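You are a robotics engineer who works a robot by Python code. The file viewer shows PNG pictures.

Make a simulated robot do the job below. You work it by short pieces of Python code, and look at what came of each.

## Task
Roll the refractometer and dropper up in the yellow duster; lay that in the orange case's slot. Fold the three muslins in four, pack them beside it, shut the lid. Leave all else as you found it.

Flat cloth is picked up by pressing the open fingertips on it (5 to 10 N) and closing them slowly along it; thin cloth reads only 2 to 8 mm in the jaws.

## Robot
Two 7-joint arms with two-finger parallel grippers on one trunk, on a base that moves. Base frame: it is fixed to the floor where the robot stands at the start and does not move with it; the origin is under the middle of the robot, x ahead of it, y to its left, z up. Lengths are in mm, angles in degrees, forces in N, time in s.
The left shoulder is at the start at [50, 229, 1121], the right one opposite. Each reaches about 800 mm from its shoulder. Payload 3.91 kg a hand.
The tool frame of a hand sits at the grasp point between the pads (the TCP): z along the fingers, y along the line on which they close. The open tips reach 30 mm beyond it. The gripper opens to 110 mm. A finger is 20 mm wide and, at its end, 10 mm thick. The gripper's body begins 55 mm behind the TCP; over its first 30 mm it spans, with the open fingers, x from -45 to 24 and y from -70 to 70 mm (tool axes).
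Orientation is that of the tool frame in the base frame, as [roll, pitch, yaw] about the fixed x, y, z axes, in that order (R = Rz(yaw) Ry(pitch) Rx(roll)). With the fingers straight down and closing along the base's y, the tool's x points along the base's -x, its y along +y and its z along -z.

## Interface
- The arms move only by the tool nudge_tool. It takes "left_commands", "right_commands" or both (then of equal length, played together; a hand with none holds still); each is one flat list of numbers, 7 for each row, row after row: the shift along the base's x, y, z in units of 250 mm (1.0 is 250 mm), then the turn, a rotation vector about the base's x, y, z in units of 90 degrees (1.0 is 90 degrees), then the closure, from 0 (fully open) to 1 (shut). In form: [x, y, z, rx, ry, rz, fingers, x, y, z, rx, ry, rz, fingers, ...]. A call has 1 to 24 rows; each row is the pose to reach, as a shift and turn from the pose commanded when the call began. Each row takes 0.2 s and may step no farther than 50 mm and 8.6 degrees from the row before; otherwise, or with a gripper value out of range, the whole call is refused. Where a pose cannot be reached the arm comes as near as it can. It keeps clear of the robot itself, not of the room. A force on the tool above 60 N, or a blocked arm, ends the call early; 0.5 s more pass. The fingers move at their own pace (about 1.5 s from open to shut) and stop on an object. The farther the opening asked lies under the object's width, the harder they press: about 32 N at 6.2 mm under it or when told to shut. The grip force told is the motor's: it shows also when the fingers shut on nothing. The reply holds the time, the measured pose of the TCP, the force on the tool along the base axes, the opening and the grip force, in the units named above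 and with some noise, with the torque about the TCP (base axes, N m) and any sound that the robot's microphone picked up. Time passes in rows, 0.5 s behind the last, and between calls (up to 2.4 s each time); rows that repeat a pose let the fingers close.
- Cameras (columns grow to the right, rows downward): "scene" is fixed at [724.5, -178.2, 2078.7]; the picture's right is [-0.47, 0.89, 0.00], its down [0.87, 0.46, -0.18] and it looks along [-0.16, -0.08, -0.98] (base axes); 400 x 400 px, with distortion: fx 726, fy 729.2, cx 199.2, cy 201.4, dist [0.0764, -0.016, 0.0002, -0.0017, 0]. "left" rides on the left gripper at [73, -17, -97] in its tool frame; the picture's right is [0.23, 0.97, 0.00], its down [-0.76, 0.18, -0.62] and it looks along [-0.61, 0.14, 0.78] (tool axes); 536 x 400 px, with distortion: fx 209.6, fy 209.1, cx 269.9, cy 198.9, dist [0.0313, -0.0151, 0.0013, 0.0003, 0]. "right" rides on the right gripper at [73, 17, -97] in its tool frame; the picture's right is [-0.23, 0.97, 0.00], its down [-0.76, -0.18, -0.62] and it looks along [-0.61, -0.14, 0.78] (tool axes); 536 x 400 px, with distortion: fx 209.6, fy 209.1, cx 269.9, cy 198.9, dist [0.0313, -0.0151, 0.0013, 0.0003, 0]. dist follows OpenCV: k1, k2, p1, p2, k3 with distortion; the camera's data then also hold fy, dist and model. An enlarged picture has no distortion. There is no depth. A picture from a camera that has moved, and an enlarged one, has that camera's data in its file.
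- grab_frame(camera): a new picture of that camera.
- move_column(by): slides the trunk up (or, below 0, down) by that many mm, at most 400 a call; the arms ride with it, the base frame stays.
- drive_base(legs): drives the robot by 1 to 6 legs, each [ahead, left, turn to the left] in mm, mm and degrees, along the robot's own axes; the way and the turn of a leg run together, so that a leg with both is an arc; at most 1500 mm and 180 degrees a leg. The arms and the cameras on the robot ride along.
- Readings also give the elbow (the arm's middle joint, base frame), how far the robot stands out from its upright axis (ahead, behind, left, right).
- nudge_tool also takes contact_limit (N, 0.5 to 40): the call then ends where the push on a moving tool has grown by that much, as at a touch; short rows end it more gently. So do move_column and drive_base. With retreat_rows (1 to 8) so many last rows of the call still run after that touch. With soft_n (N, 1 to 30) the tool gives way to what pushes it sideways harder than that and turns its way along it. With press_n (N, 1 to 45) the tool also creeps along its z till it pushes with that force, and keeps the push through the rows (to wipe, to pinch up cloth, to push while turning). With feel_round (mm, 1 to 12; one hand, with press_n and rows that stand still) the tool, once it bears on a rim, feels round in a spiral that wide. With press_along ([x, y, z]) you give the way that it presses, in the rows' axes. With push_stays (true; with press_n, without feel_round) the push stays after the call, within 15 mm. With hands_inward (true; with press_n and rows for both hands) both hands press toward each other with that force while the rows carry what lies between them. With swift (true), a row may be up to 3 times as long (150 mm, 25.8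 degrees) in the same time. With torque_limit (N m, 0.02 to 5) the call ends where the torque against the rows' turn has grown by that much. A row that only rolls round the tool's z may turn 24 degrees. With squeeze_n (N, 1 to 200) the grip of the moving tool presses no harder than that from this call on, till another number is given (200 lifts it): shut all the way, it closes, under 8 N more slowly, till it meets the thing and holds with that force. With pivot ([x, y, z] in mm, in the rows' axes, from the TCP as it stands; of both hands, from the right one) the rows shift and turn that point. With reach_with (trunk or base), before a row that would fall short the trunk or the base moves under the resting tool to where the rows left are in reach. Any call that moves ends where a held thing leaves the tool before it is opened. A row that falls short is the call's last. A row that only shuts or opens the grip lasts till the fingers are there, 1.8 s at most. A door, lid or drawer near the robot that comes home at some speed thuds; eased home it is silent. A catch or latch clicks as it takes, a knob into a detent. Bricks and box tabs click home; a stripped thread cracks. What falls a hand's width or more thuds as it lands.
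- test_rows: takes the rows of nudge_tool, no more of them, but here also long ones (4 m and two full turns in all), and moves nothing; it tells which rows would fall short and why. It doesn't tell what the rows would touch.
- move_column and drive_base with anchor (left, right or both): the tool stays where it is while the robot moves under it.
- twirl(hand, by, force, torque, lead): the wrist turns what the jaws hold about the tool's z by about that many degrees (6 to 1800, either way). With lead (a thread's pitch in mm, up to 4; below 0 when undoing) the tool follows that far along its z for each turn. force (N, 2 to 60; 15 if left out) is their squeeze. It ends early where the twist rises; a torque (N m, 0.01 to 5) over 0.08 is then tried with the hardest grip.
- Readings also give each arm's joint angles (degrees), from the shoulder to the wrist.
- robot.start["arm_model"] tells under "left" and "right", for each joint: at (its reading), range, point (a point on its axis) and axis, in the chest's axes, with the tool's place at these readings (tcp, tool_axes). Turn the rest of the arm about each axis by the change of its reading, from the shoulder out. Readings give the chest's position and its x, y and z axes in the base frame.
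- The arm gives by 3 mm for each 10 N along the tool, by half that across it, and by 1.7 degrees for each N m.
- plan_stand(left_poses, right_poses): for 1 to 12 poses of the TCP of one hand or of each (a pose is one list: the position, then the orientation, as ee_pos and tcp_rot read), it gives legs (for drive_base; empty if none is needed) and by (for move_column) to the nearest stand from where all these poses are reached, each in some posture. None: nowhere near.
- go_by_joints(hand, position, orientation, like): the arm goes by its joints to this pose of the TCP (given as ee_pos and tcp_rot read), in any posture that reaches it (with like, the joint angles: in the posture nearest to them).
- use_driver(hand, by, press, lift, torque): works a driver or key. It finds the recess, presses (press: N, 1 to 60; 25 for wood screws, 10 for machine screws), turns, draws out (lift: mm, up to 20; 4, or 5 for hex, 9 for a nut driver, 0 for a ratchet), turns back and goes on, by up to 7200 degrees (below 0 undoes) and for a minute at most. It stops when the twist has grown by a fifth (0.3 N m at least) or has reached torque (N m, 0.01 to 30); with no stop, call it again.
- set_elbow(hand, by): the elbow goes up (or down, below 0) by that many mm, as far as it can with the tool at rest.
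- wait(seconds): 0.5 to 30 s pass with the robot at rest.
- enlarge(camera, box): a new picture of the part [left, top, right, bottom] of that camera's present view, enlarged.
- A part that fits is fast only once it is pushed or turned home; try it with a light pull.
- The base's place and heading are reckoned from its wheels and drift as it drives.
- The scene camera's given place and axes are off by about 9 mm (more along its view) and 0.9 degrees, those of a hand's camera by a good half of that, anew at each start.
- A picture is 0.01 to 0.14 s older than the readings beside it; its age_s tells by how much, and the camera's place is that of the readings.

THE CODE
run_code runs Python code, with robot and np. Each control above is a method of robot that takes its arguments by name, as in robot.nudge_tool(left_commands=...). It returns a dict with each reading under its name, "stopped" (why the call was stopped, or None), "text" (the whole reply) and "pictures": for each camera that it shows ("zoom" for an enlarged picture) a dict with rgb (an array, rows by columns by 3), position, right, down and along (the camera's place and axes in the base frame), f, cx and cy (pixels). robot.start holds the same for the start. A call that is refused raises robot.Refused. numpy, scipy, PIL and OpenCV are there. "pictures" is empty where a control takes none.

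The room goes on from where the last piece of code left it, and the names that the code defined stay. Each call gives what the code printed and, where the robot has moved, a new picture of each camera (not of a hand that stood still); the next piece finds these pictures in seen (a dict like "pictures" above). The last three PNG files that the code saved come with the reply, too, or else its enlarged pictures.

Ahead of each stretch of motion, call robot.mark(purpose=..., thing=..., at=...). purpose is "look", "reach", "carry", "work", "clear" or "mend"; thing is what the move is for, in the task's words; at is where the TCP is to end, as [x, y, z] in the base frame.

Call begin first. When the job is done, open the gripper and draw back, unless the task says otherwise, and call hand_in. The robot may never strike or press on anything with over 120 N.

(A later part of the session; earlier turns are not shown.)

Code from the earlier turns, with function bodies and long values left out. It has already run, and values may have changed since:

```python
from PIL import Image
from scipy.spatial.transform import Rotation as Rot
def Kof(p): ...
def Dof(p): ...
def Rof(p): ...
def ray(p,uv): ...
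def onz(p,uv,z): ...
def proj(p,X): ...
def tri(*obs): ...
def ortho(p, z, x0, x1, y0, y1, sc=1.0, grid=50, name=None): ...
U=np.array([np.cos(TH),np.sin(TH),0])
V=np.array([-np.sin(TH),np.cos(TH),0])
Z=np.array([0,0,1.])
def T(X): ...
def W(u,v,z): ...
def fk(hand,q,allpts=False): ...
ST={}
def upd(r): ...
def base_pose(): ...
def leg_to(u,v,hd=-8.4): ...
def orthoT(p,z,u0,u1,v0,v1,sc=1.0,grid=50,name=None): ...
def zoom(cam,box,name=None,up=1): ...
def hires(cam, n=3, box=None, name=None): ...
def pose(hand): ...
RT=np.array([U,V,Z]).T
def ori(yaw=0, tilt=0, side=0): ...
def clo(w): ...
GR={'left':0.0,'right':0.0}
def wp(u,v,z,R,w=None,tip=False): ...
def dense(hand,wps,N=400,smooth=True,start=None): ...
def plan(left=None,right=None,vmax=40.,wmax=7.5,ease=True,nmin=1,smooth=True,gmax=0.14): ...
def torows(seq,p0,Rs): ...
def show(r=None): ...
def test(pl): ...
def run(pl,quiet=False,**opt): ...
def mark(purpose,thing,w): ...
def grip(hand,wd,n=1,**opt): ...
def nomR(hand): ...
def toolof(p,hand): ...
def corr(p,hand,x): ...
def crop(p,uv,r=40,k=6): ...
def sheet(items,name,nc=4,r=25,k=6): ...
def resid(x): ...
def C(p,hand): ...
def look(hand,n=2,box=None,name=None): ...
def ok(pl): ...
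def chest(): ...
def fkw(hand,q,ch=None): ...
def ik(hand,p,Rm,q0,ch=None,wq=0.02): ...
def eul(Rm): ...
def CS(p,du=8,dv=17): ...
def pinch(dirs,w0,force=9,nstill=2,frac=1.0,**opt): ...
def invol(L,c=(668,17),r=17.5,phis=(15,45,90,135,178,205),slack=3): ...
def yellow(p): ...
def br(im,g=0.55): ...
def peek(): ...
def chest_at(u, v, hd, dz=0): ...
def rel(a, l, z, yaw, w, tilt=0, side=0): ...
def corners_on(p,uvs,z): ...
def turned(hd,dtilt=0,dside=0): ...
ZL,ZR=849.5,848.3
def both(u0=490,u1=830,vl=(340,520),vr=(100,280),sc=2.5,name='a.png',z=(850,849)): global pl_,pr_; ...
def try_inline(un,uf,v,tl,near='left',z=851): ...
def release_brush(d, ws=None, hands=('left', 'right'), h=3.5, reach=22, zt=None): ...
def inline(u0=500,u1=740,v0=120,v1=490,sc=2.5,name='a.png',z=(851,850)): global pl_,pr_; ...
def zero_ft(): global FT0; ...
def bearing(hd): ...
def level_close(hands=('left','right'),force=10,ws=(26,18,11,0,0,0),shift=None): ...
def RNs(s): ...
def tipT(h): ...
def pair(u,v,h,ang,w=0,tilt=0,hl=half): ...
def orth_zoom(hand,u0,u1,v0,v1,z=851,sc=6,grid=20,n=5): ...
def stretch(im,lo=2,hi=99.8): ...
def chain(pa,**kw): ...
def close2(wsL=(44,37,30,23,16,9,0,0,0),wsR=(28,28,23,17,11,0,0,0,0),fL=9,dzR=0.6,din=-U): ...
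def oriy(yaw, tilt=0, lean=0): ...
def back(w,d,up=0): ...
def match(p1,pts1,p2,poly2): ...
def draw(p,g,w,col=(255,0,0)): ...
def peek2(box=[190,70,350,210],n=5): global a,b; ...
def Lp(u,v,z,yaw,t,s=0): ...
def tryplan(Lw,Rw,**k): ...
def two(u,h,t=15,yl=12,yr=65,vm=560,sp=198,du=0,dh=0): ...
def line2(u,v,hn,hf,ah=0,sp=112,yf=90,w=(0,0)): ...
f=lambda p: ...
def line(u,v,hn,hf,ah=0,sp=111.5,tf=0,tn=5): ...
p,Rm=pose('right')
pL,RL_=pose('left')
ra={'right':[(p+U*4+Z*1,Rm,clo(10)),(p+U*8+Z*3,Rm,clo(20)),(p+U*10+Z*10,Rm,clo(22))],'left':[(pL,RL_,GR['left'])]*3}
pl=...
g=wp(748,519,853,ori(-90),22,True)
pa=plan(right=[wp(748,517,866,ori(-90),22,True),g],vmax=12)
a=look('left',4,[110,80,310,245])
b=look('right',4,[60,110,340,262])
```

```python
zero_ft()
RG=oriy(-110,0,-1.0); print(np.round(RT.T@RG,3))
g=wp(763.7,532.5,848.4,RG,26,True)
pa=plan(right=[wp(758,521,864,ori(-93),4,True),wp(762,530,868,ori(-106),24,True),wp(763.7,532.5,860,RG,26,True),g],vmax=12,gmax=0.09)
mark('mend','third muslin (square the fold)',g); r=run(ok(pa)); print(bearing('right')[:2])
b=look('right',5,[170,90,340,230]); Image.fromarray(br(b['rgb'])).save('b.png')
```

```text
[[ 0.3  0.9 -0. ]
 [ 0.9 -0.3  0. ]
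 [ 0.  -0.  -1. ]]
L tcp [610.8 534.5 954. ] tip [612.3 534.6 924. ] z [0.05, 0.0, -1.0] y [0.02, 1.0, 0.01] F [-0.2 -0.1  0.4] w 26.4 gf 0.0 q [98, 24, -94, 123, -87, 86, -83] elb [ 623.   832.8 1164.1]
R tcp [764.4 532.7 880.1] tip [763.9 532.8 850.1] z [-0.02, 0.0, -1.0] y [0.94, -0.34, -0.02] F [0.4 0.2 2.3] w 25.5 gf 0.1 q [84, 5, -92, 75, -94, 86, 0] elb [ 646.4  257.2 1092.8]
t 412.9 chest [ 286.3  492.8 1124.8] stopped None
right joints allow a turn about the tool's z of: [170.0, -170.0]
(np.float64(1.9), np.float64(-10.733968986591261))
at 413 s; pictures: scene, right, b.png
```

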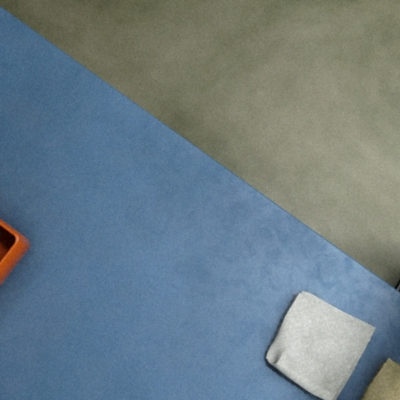

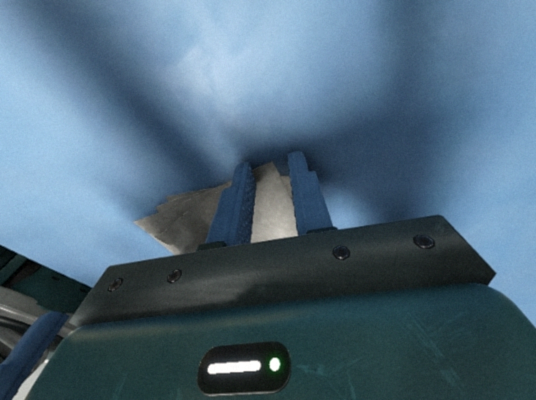

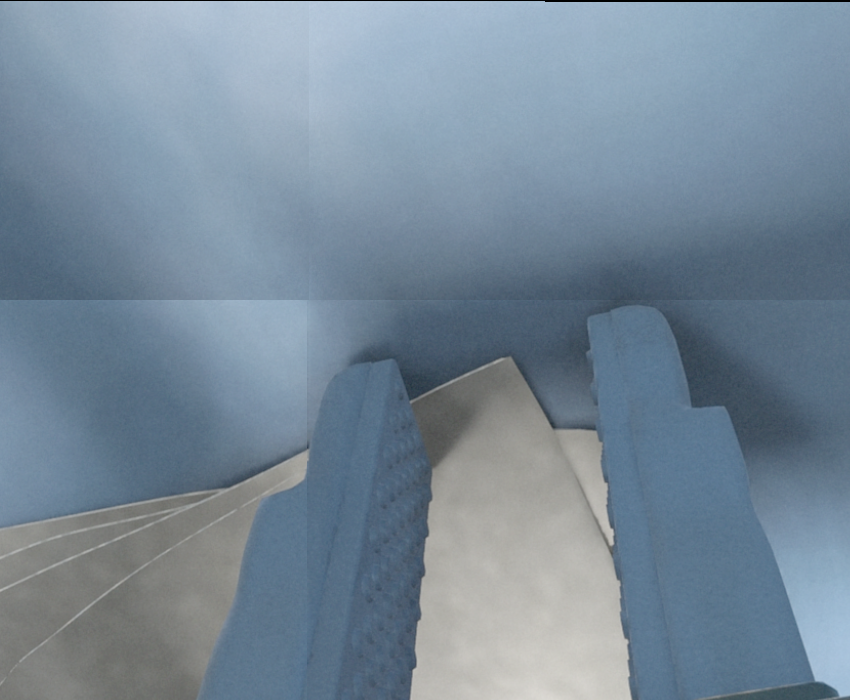

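```python
RG=oriy(-110,0,-2.8); g=wp(763.9,532.8,848.7,RG,26,True); yv=RG[:,1]
p,Rm=pose('right'); dz=(g[0]+30*RG[:,2])[2]-(p+30*Rm[:,2])[2]
# rows count from the commanded pose (1.6 mm below the measured one)
g=(g[0]+Z*1.3,RG,GR['right'])
r=run({'right':[g]+[(g[0]-yv*(25.5-max(w,2))/2,RG,clo(w)) for w in(20,15,10,0,0,0)]}); print(bearing('right')[:2])
b=look('right',5,[170,90,340,230]); Image.fromarray(br(b['rgb'])).save('b.png')
```

```text
L tcp [610.9 534.5 953.8] tip [612.4 534.6 923.8] z [0.05, 0.0, -1.0] y [0.02, 1.0, 0.01] F [-0.1 -0.1  0.2] w 26.4 gf 0.1 q [98, 24, -94, 123, -87, 86, -83] elb [ 623.   832.8 1164.1]
R tcp [753.9 536.1 880. ] tip [752.5 536.6 850. ] z [-0.05, 0.02, -1.0] y [0.94, -0.34, -0.05] F [0.9 0.  3.6] w 0.0 gf 2.7 q [84, 6, -92, 76, -93, 86, 1] elb [ 646.5  256.3 1090. ]
t 414.3 chest [ 286.5  492.8 1124.7] stopped None
left_mean force: [-0.17, -0.11, 0.21]
right_mean force: [0.78, -0.2, 3.47]
right joints allow a turn about the tool's z of: [170.0, -170.0]
(np.float64(3.2), np.float64(-3.2436661051182663))
at 414 s; pictures: scene, right, b.png
```

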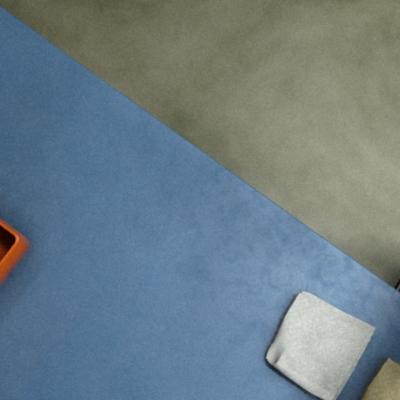

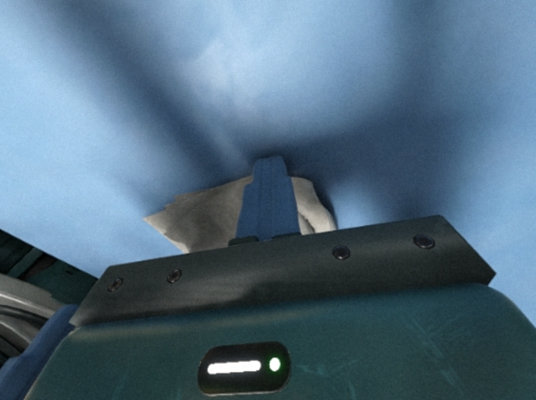

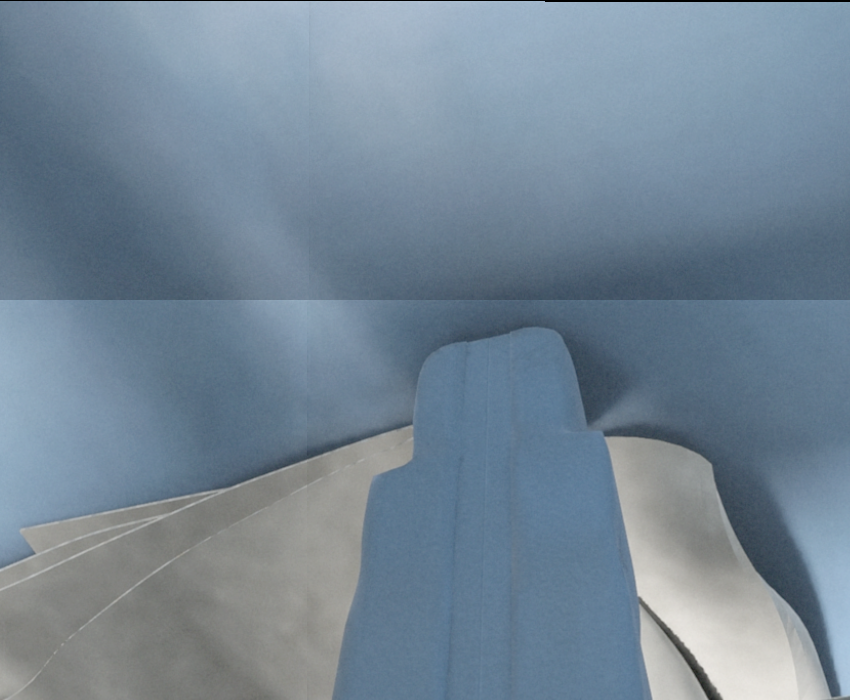

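```python
a=look('left',5,[110,80,310,245]); b=look('right',4,[100,130,380,262])
Image.fromarray(np.hstack([stretch(orthoT(a,852,590,820,380,600,3,20),1,99.5),stretch(orthoT(b,852,590,820,380,600,3,20),1,99.5)])).save('a.png')
Image.fromarray(br(a['rgb'])).save('b.png')
```

```text
at 414 s; pictures: a.png, b.png
```

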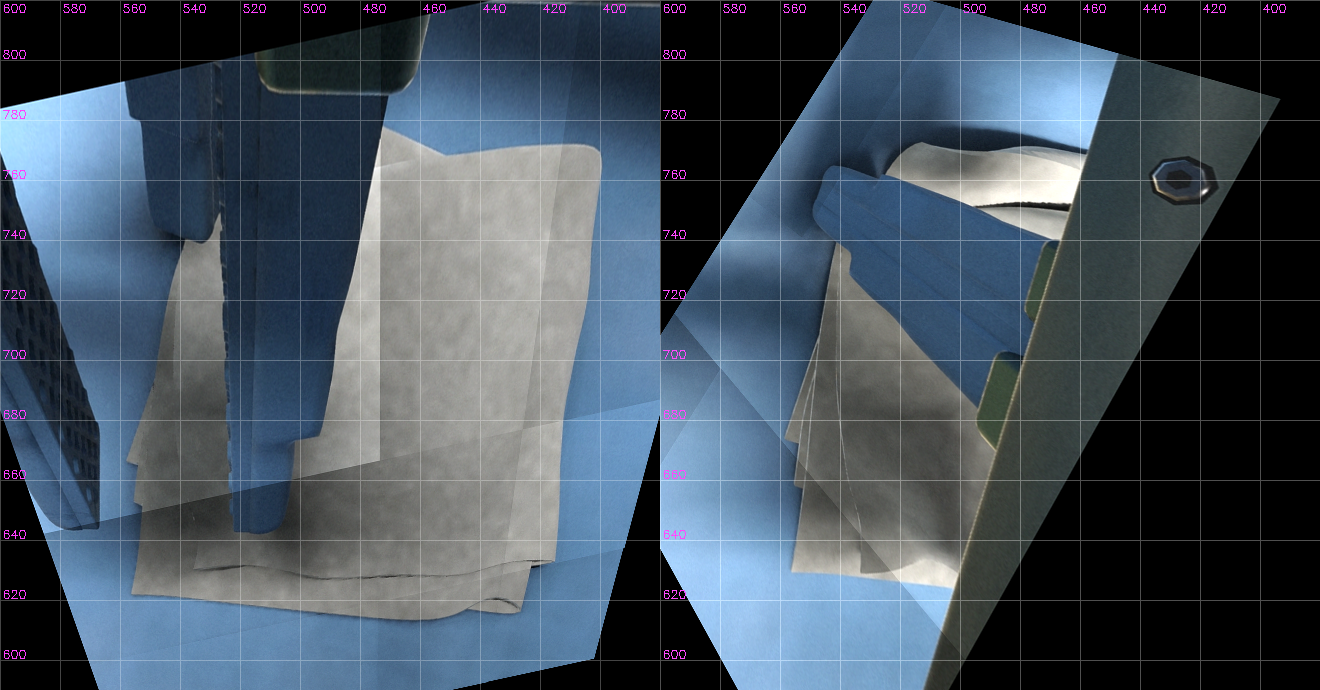

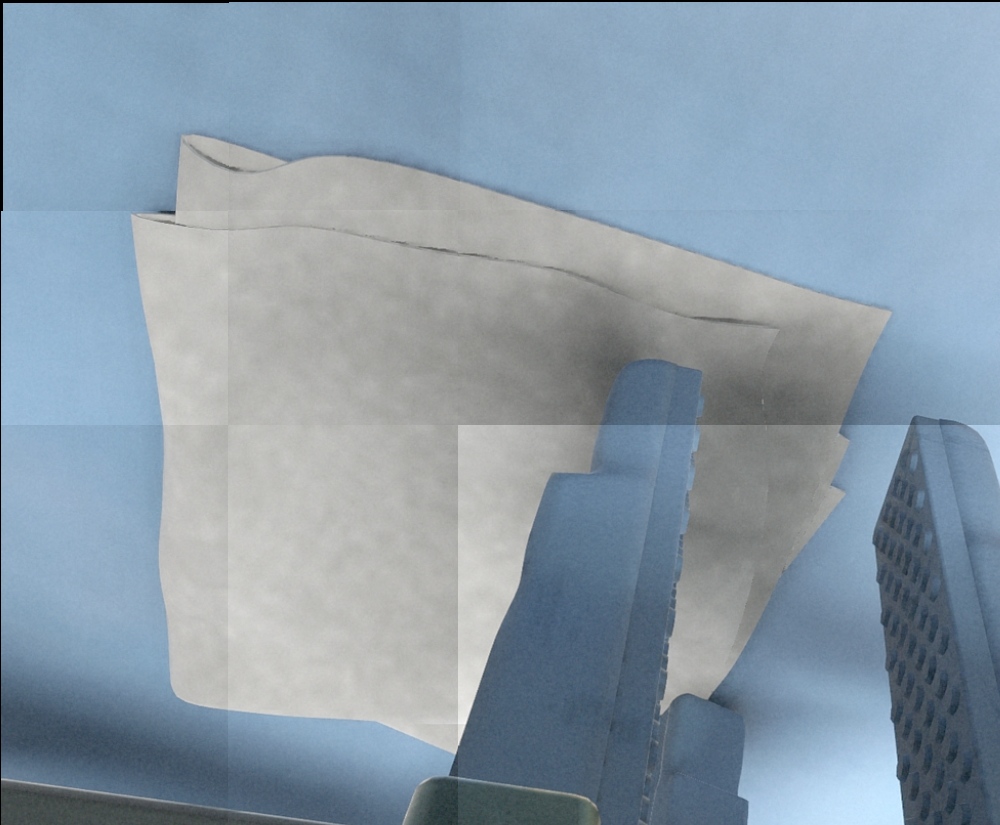

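```python
p,Rm=pose('right'); r=run({'right':[(p+Z*6,Rm,1.0),(p+Z*15+U*2-V*2,Rm,1.0),(p+Z*24+U*4-V*5,Rm,1.0)]})
a=look('left',5,[110,80,310,245]); b=look('right',4,[100,100,380,262])
Image.fromarray(np.hstack([stretch(orthoT(a,852,590,820,380,600,3,20),1,99.5),stretch(orthoT(b,852,590,820,380,600,3,20),1,99.5)])).save('a.png')
Image.fromarray(br(b['rgb'])).save('b.png')
```

```text
L tcp [611.  534.5 953.9] tip [612.5 534.6 923.9] z [0.05, 0.0, -1.0] y [0.02, 1.0, 0.01] F [-0.2 -0.2  0.2] w 26.4 gf 0.0 q [98, 24, -94, 123, -87, 86, -83] elb [ 623.   832.8 1164.1]
R tcp [757.6 530.9 902.8] tip [756.2 531.5 872.8] z [-0.04, 0.02, -1.0] y [0.94, -0.34, -0.05] F [0.2 0.1 0.2] w 0.0 gf 3.2 q [86, 6, -90, 76, -91, 88, 1] elb [ 647.3  251.1 1102.1]
t 415.3 chest [ 286.6  492.9 1124.7] stopped None
right joints allow a turn about the tool's z of: [170.0, -170.0]
at 415 s; pictures: scene, right, a.png, b.png
```

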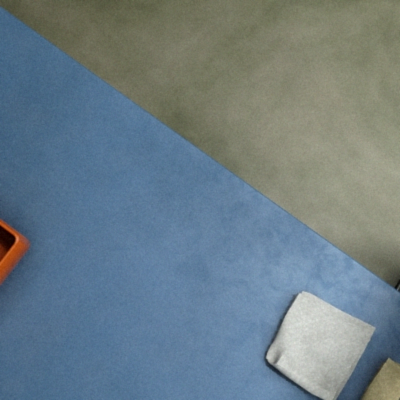

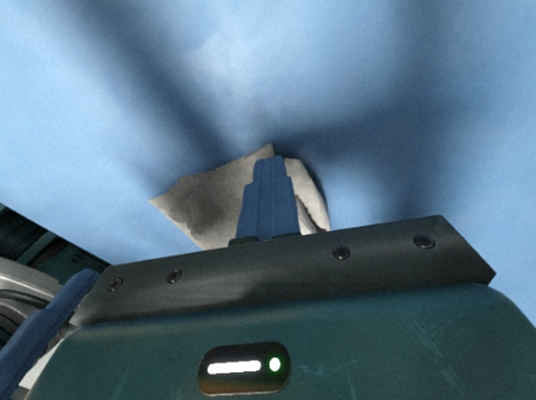

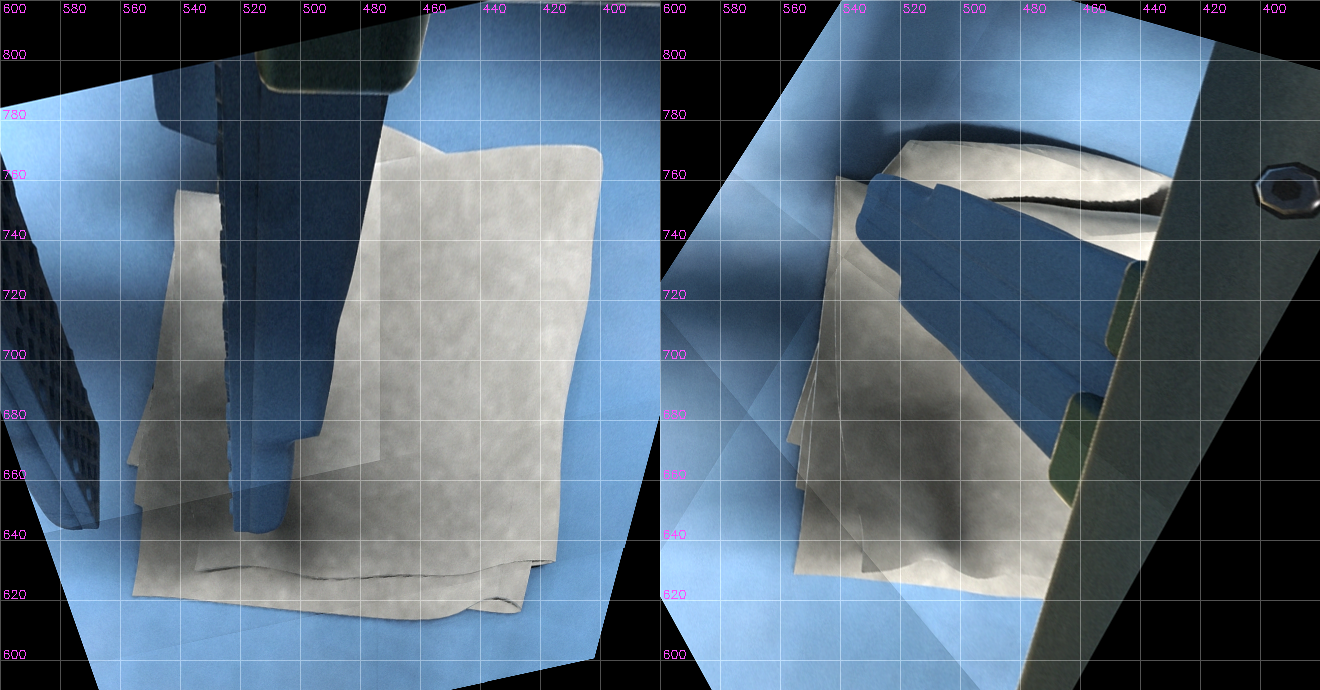

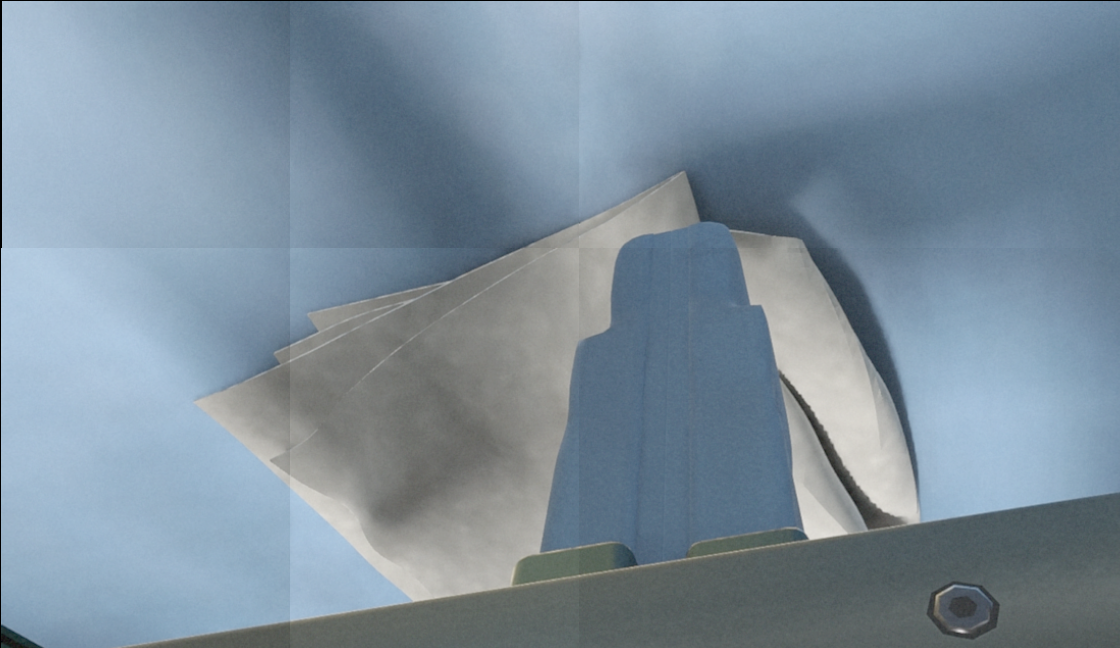

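```python
Lw=[wp(612,533,ZL+75,ori(-1,3),28,True),wp(630,490,ZL+72,ori(-2,2),30,True),wp(675,432,ZL+55,ori(-4,0),32,True),wp(693,417,ZL+38,oriy(-5,0,2),32,True)]
Rw=[wp(772,470,ZR+60,ori(-95),10,True),wp(762,340,ZR+75,ori(-60),22,True),wp(695,240,ZR+62,ori(-18),30,True),wp(663,222,ZR+38,oriy(0,0,2),32,True)]
pl=ok(plan(left=Lw,right=Rw,vmax=36,wmax=8))
mark('reach','third and cream muslins (to pack)',Lw[-1]); r=run(pl)
a=look('left',3,[120,40,480,262]); b=look('right',3,[60,40,480,262])
Image.fromarray(np.hstack([orthoT(a,853,570,800,340,590,3,20),orthoT(b,852,570,800,130,380,3,20)])).save('a.png')
Image.fromarray(np.vstack([np.pad(br(a['rgb']),((0,0),(0,180),(0,0))),br(b['rgb'])])).save('b.png')
```

```text
L tcp [692.6 416.8 917.7] tip [692.6 417.7 887.7] z [-0.0, 0.03, -1.0] y [0.09, 1.0, 0.03] F [-0.4 -0.1  0.3] w 32.4 gf 0.0 q [92, 0, -96, 86, -87, 86, -101] elb [ 644.6  705.7 1136.1]
R tcp [662.7 221.4 916.1] tip [662.8 222.5 886.1] z [0.0, 0.04, -1.0] y [-0.01, 1.0, 0.04] F [0.6 0.2 0.5] w 31.2 gf 0.0 q [84, 69, -87, 122, -92, 87, -126] elb [ 469.5  -16.6 1112. ]
t 418.8 chest [ 286.6  493.  1124.7] stopped None
left joints allow a turn about the tool's z of: [70.0, -270.0]
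right joints allow a turn about the tool's z of: [290.0, -40.0]
at 419 s; pictures: scene, right, left, a.png, b.png
```

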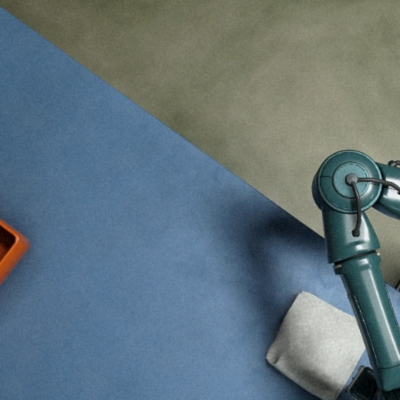

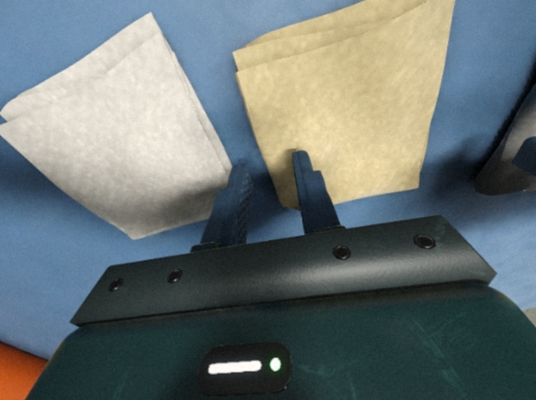

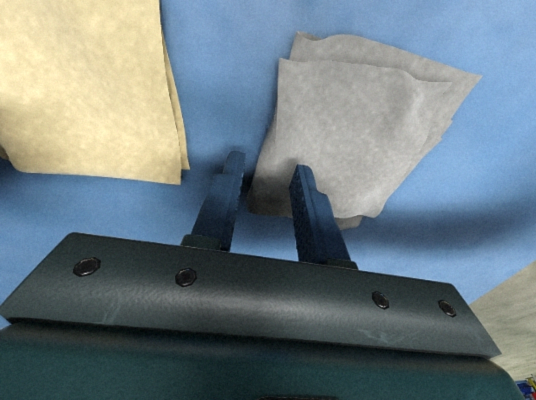

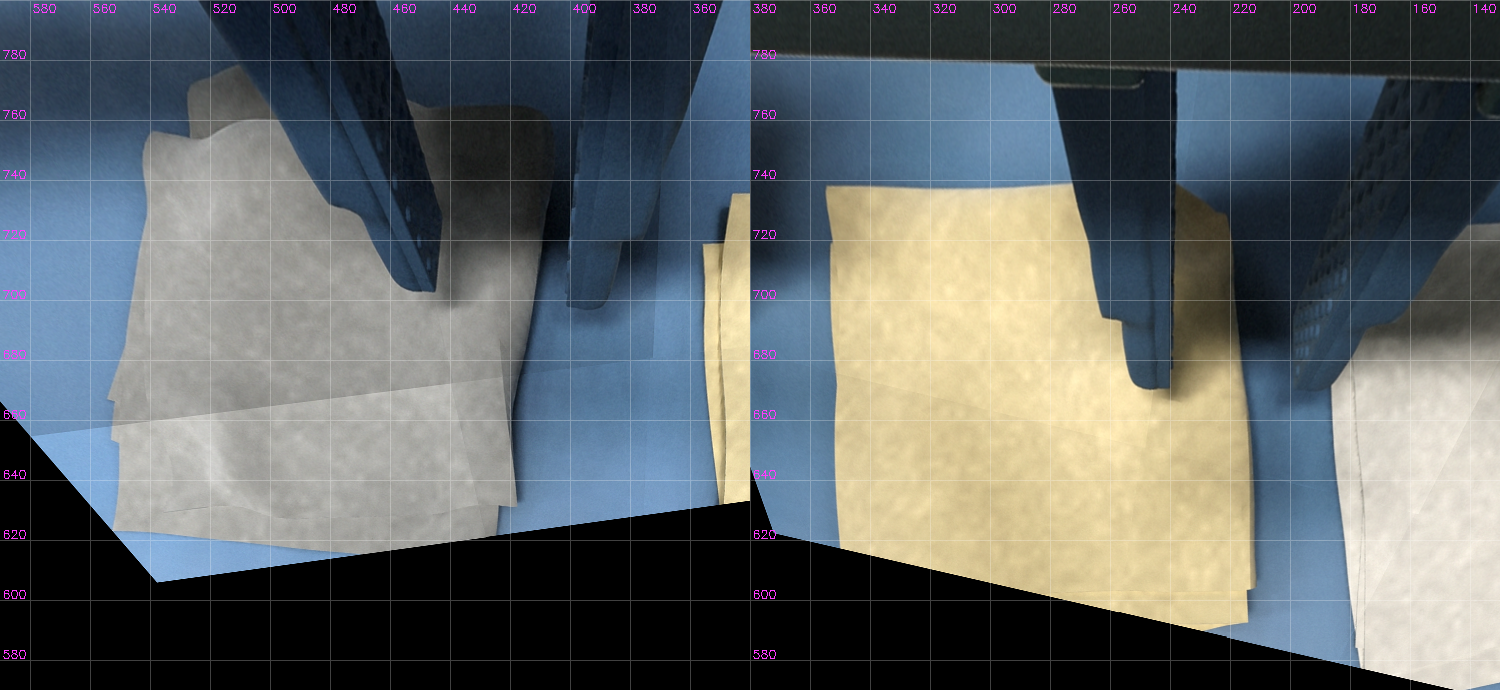

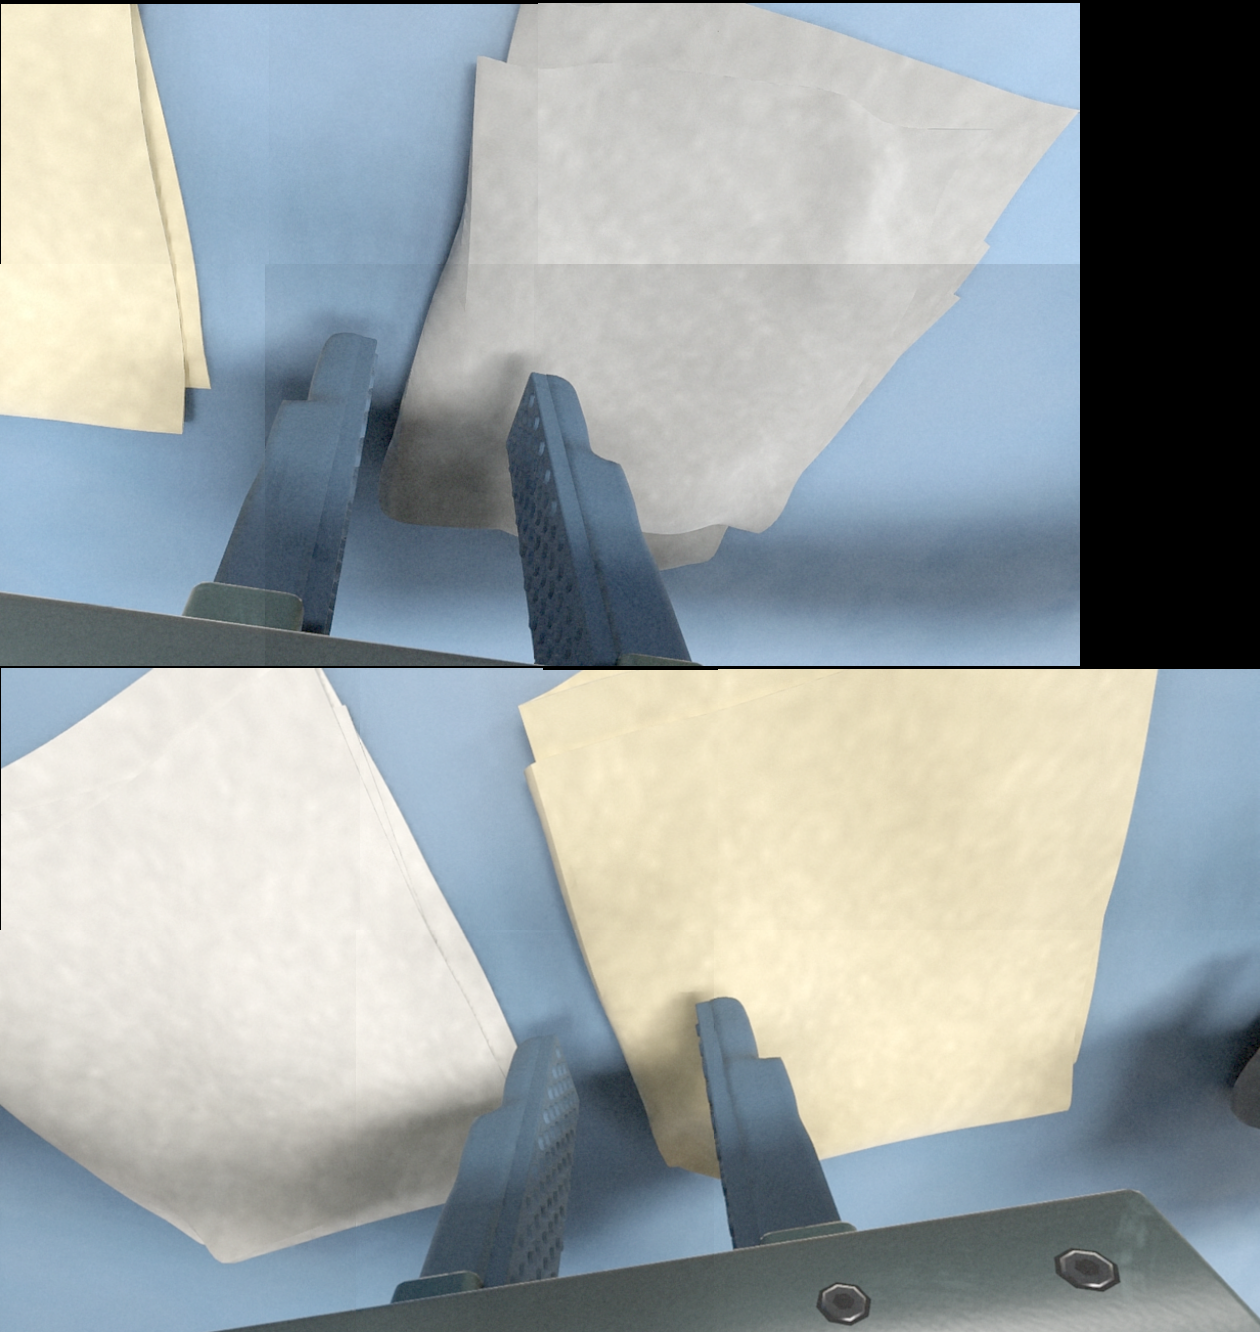

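```python
zero_ft()
RGL=oriy(-7,0,4.5); RGR=oriy(2,0,4.5)
gl=wp(694,423,850.3,RGL,32,True); gr=wp(664,223.6,849.1,RGR,32,True)
pl=ok(plan(left=[back(gl,0,14),gl],right=[back(gr,0,14),gr],vmax=12))
mark('reach','third and cream muslins (to pack)',gl); r=run(pl); print(bearing('left')[:2],bearing('right')[:2]); peek2()
```

```text
L tcp [693.7 420.6 881. ] tip [694.  423.  851.1] z [0.01, 0.08, -1.0] y [0.12, 0.99, 0.08] F [-0.1  0.6  2.4] w 32.1 gf 0.0 q [90, -1, -100, 84, -90, 85, -102] elb [ 644.9  698.8 1119.9]
R tcp [664.3 221.5 879.9] tip [664.2 223.9 850. ] z [-0.0, 0.08, -1.0] y [-0.03, 1.0, 0.08] F [-0.1  0.2  2.3] w 31.2 gf 0.1 q [79, 69, -89, 121, -95, 81, -130] elb [ 466.4  -16.9 1101. ]
t 420.3 chest [ 286.4  493.  1124.8] stopped None
left joints allow a turn about the tool's z of: [70.0, -270.0]
right joints allow a turn about the tool's z of: [300.0, -40.0]
(np.float64(2.1), np.float64(-15.819816328876767)) (np.float64(1.7999999999999998), np.float64(0.004692334040214611))
at 420 s; pictures: scene, right, left, a.png
```

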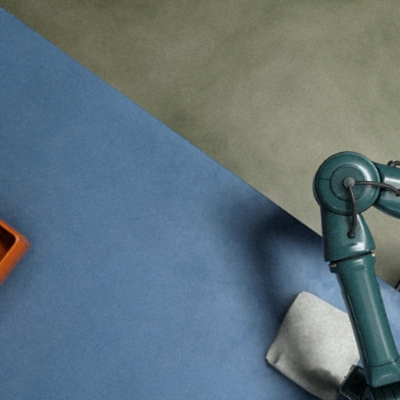

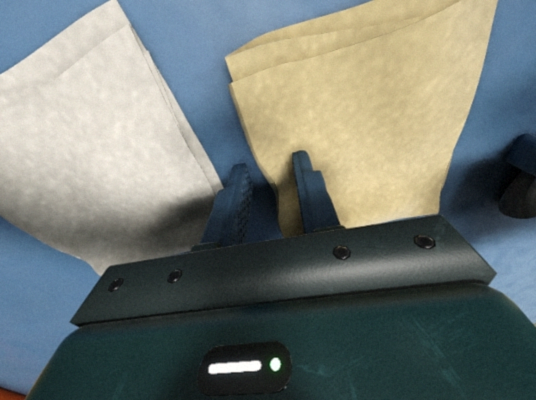

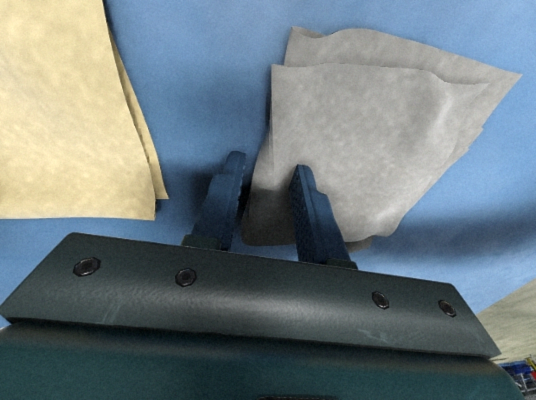

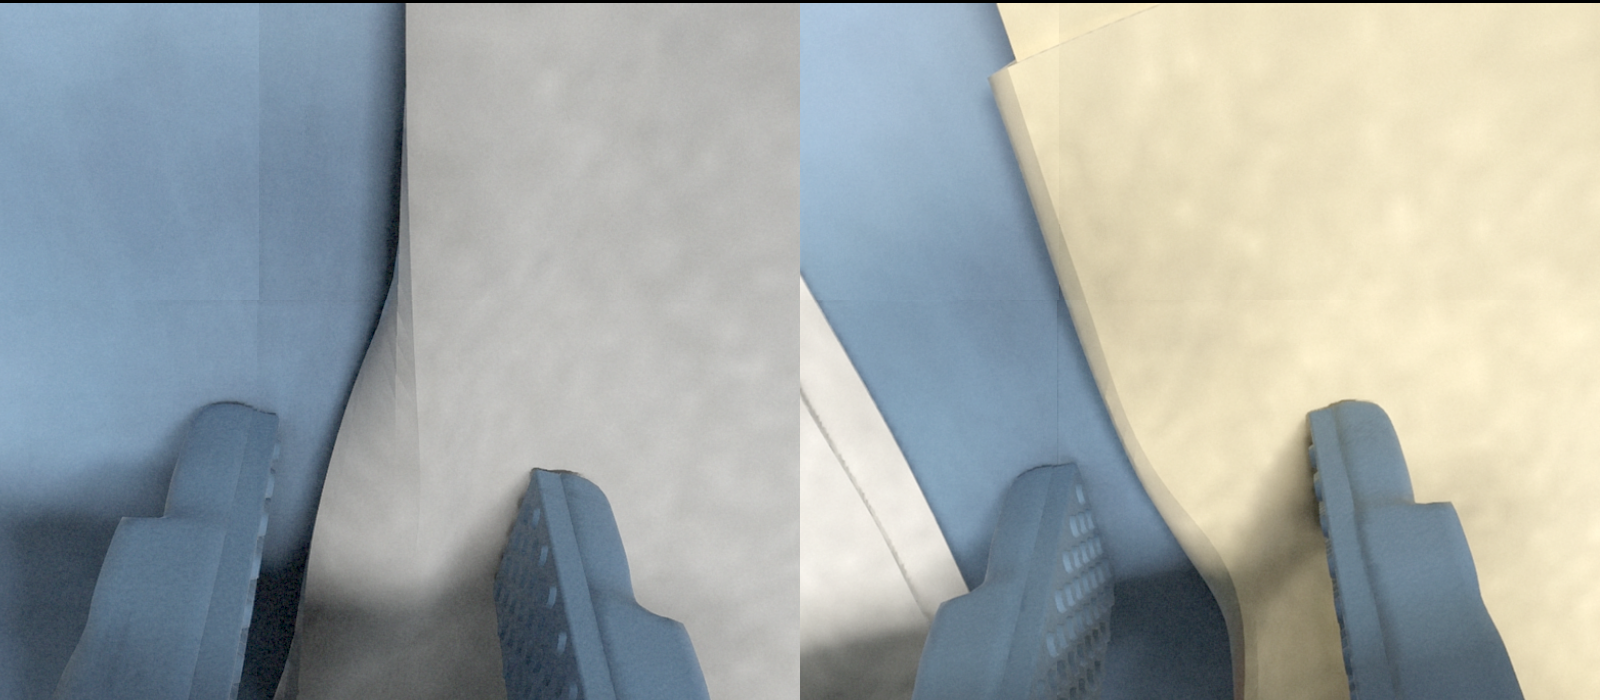

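```python
def sweep(hands,ws=(26,20,15,10,0,0,0,0),dz=0.7,dl=2.5):
    pl={}
    for hd in hands:
        p,Rm=pose(hd); w0=ST[hd+'_gripper_width']; piv=p+30*Rm[:,2]+Rm[:,1]*w0/2-Z*dz; rows=[]
        for w in ws:
            k=min(1,(w0-max(w,5))/14); Rn=Rot.from_rotvec(-Rm[:,0]*np.radians(dl*k)).as_matrix()@Rm
            rows.append((piv-Rn[:,1]*max(w,5)/2-30*Rn[:,2],Rn,clo(w)))
        pl[hd]=rows
    return pl
pl=sweep(('left','right')); print([np.round((RT.T@r_[1])[2,1],3) for r_ in pl['left']])
r=run(pl); peek2()
```

```text
[np.float64(0.097), np.float64(0.116), np.float64(0.122), np.float64(0.122), np.float64(0.122), np.float64(0.122), np.float64(0.122), np.float64(0.122)]
L tcp [694.9 432.4 882.5] tip [695.6 436.2 852.7] z [0.02, 0.12, -0.99] y [0.12, 0.99, 0.13] F [-0.9  0.3  6. ] w 4.2 gf 31.8 q [91, -1, -100, 85, -90, 87, -102] elb [ 645.5  700.9 1124.2]
R tcp [664.6 233.  880. ] tip [664.5 236.6 850.2] z [-0.0, 0.12, -0.99] y [-0.03, 0.99, 0.12] F [ 0.3 -0.4  1.5] w 3.0 gf 6.9 q [78, 68, -88, 121, -94, 79, -130] elb [ 469.3  -15.8 1099. ]
t 422.2 chest [ 286.2  493.  1124.7] stopped None
left_mean force: [-0.79, -0.17, 5.49]
right_mean force: [0.34, -0.34, 1.48]
left joints allow a turn about the tool's z of: [70.0, -270.0]
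right joints allow a turn about the tool's z of: [300.0, -40.0]
at 422 s; pictures: scene, right, left, a.png
```

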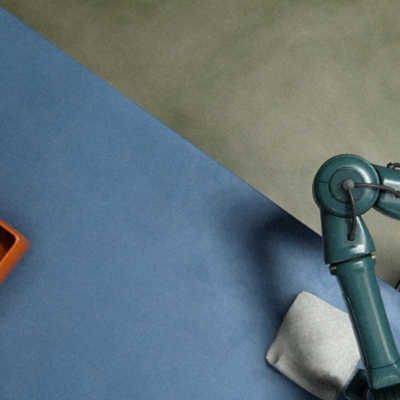

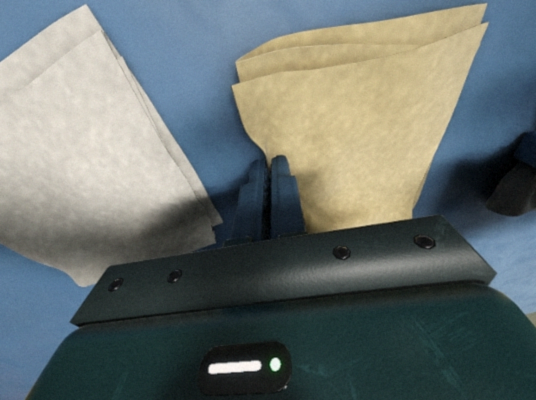

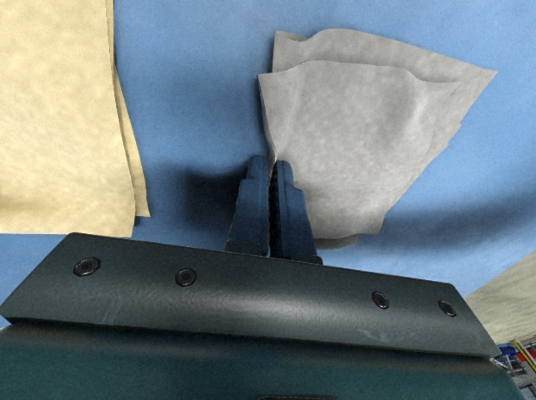

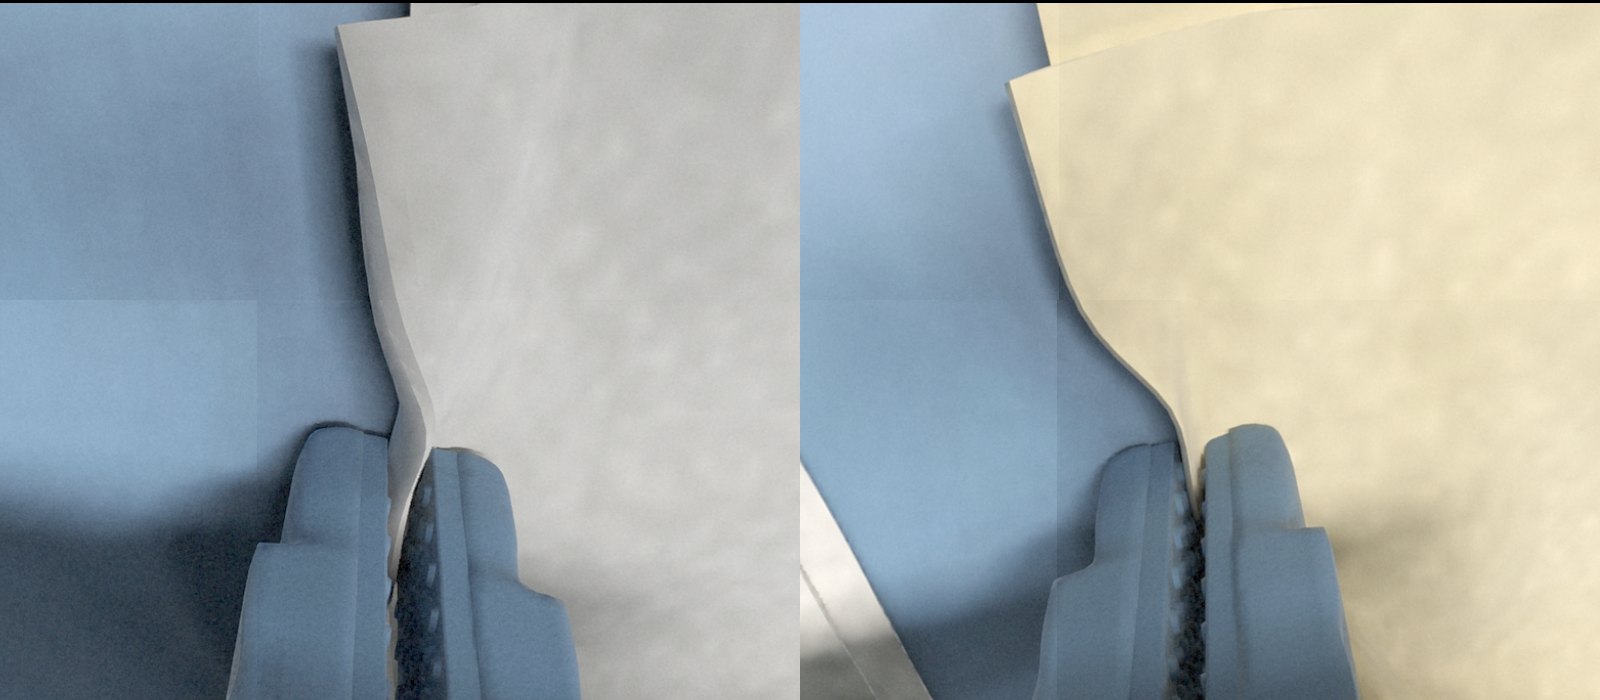

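```python
Lw=[wp(696,441,ZL+35,oriy(-7,0,6),0,True),wp(697,475,ZL+100,oriy(-5,0,3),0,True),wp(700,540,ZL+160,oriy(-2,2,0),0,True),wp(715,590,ZL+250,oriy(0,8,0),0,True)]
Rw=[wp(664.5,241,ZR+35,oriy(2,0,6),0,True),wp(665,275,ZR+100,oriy(1,0,3),0,True),wp(675,335,ZR+160,oriy(0,2,0),0,True),wp(715,385,ZR+250,oriy(0,8,0),0,True)]
pl=ok(plan(left=Lw,right=Rw,vmax=26))
mark('carry','third and cream muslins',Lw[-1]); r=run(pl); peek2([130,0,410,240],3)
```

```text
L tcp [ 710.9  590.  1127. ] tip [ 715.1  590.  1097.3] z [0.14, 0.0, -0.99] y [0.0, 1.0, 0.0] F [ 0.2 -0.5 -0.2] w 2.4 gf 32.1 q [113, 30, -82, 100, -74, 102, -108] elb [ 589.1  862.5 1232.1]
R tcp [ 711.3  385.1 1127.5] tip [ 715.3  385.2 1097.8] z [0.14, 0.0, -0.99] y [0.0, 1.0, 0.0] F [-0.1  0.7 -0.2] w 2.4 gf 5.7 q [113, 33, -82, 102, -74, 103, -108] elb [ 587.5  114.3 1228.9]
t 425.5 chest [ 286.5  493.  1121.3] stopped None
left joints allow a turn about the tool's z of: [60.0, -310.0]
right joints allow a turn about the tool's z of: [310.0, -60.0]
at 426 s; pictures: scene, right, left, a.png
```

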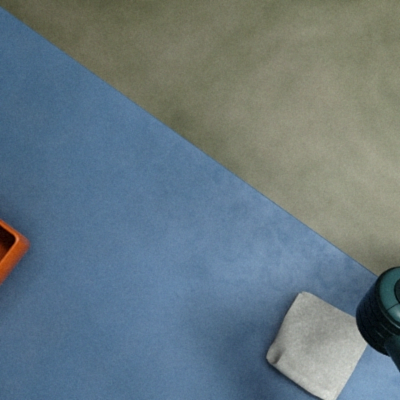

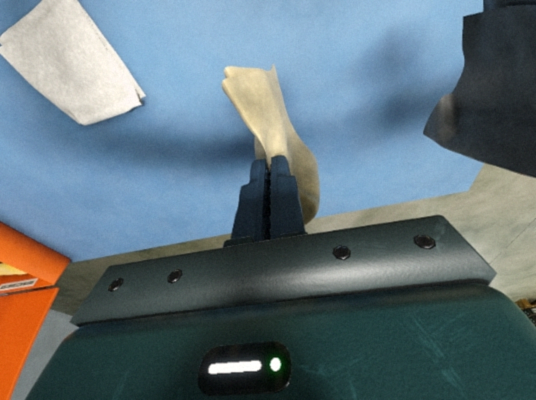

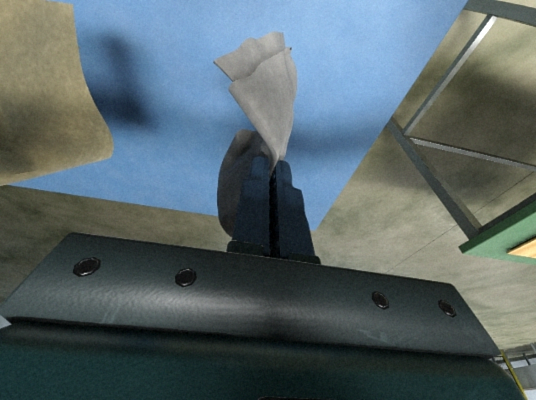

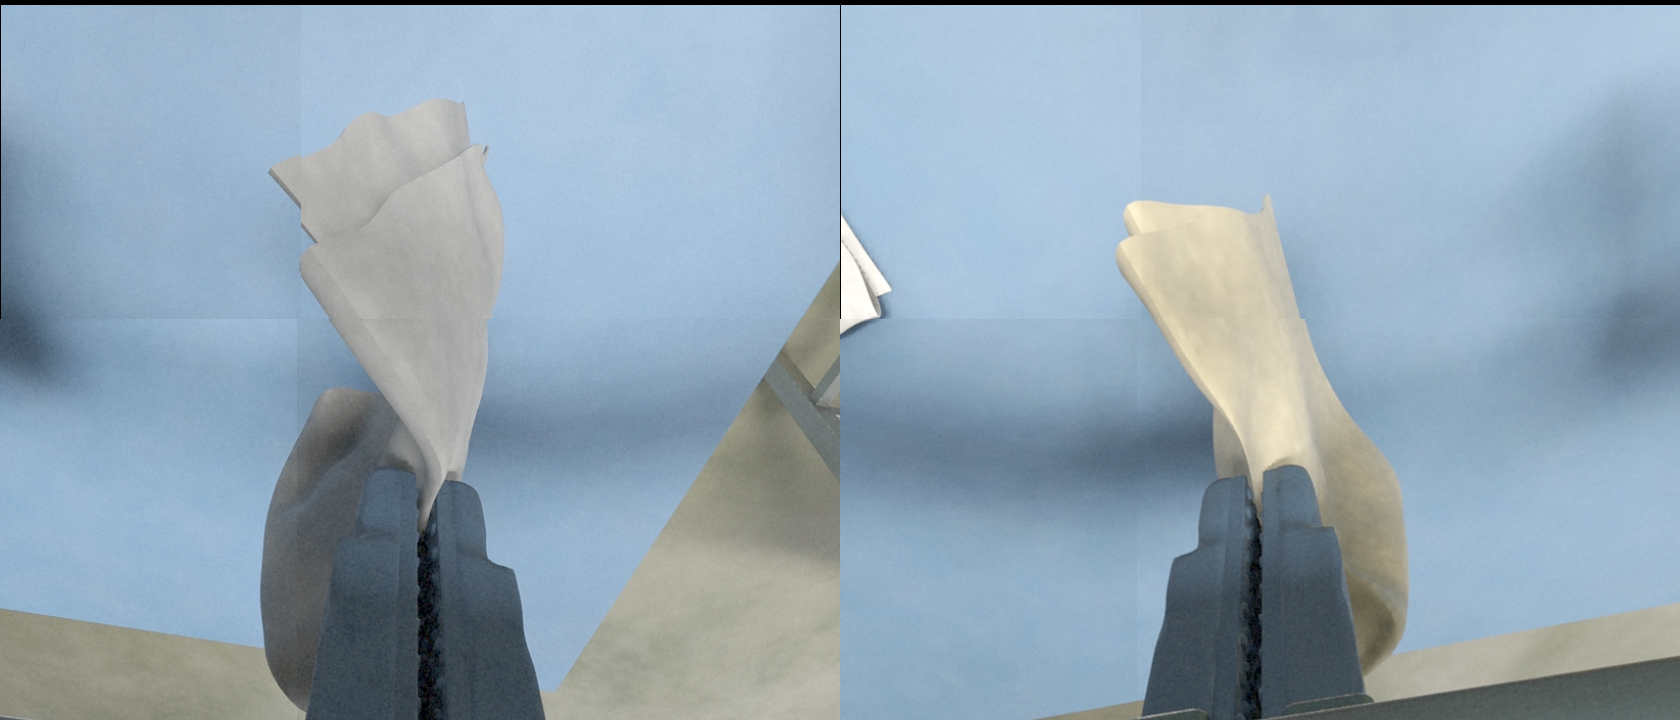

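```python
b=look('right',5,[0,200,120,400]); Image.fromarray(br(b['rgb'])).save('a.png')
P0=robot.start['pictures']; print(P0.keys())
Image.fromarray(np.hstack([P0['left']['rgb'],P0['right']['rgb']])).resize((1608,600)).save('b.png')
print(T(P0['right']['position']),np.round(RT.T@np.array(P0['right']['along']),2),np.round(RT.T@np.array(P0['right']['right']),2))
```

```text
dict_keys(['scene', 'right', 'left'])
[ 251.1 -355.1 1181.5] [ 0.6 -0.1 -0.8] [ 0.1  1.  -0. ]
at 426 s; pictures: a.png, b.png
```

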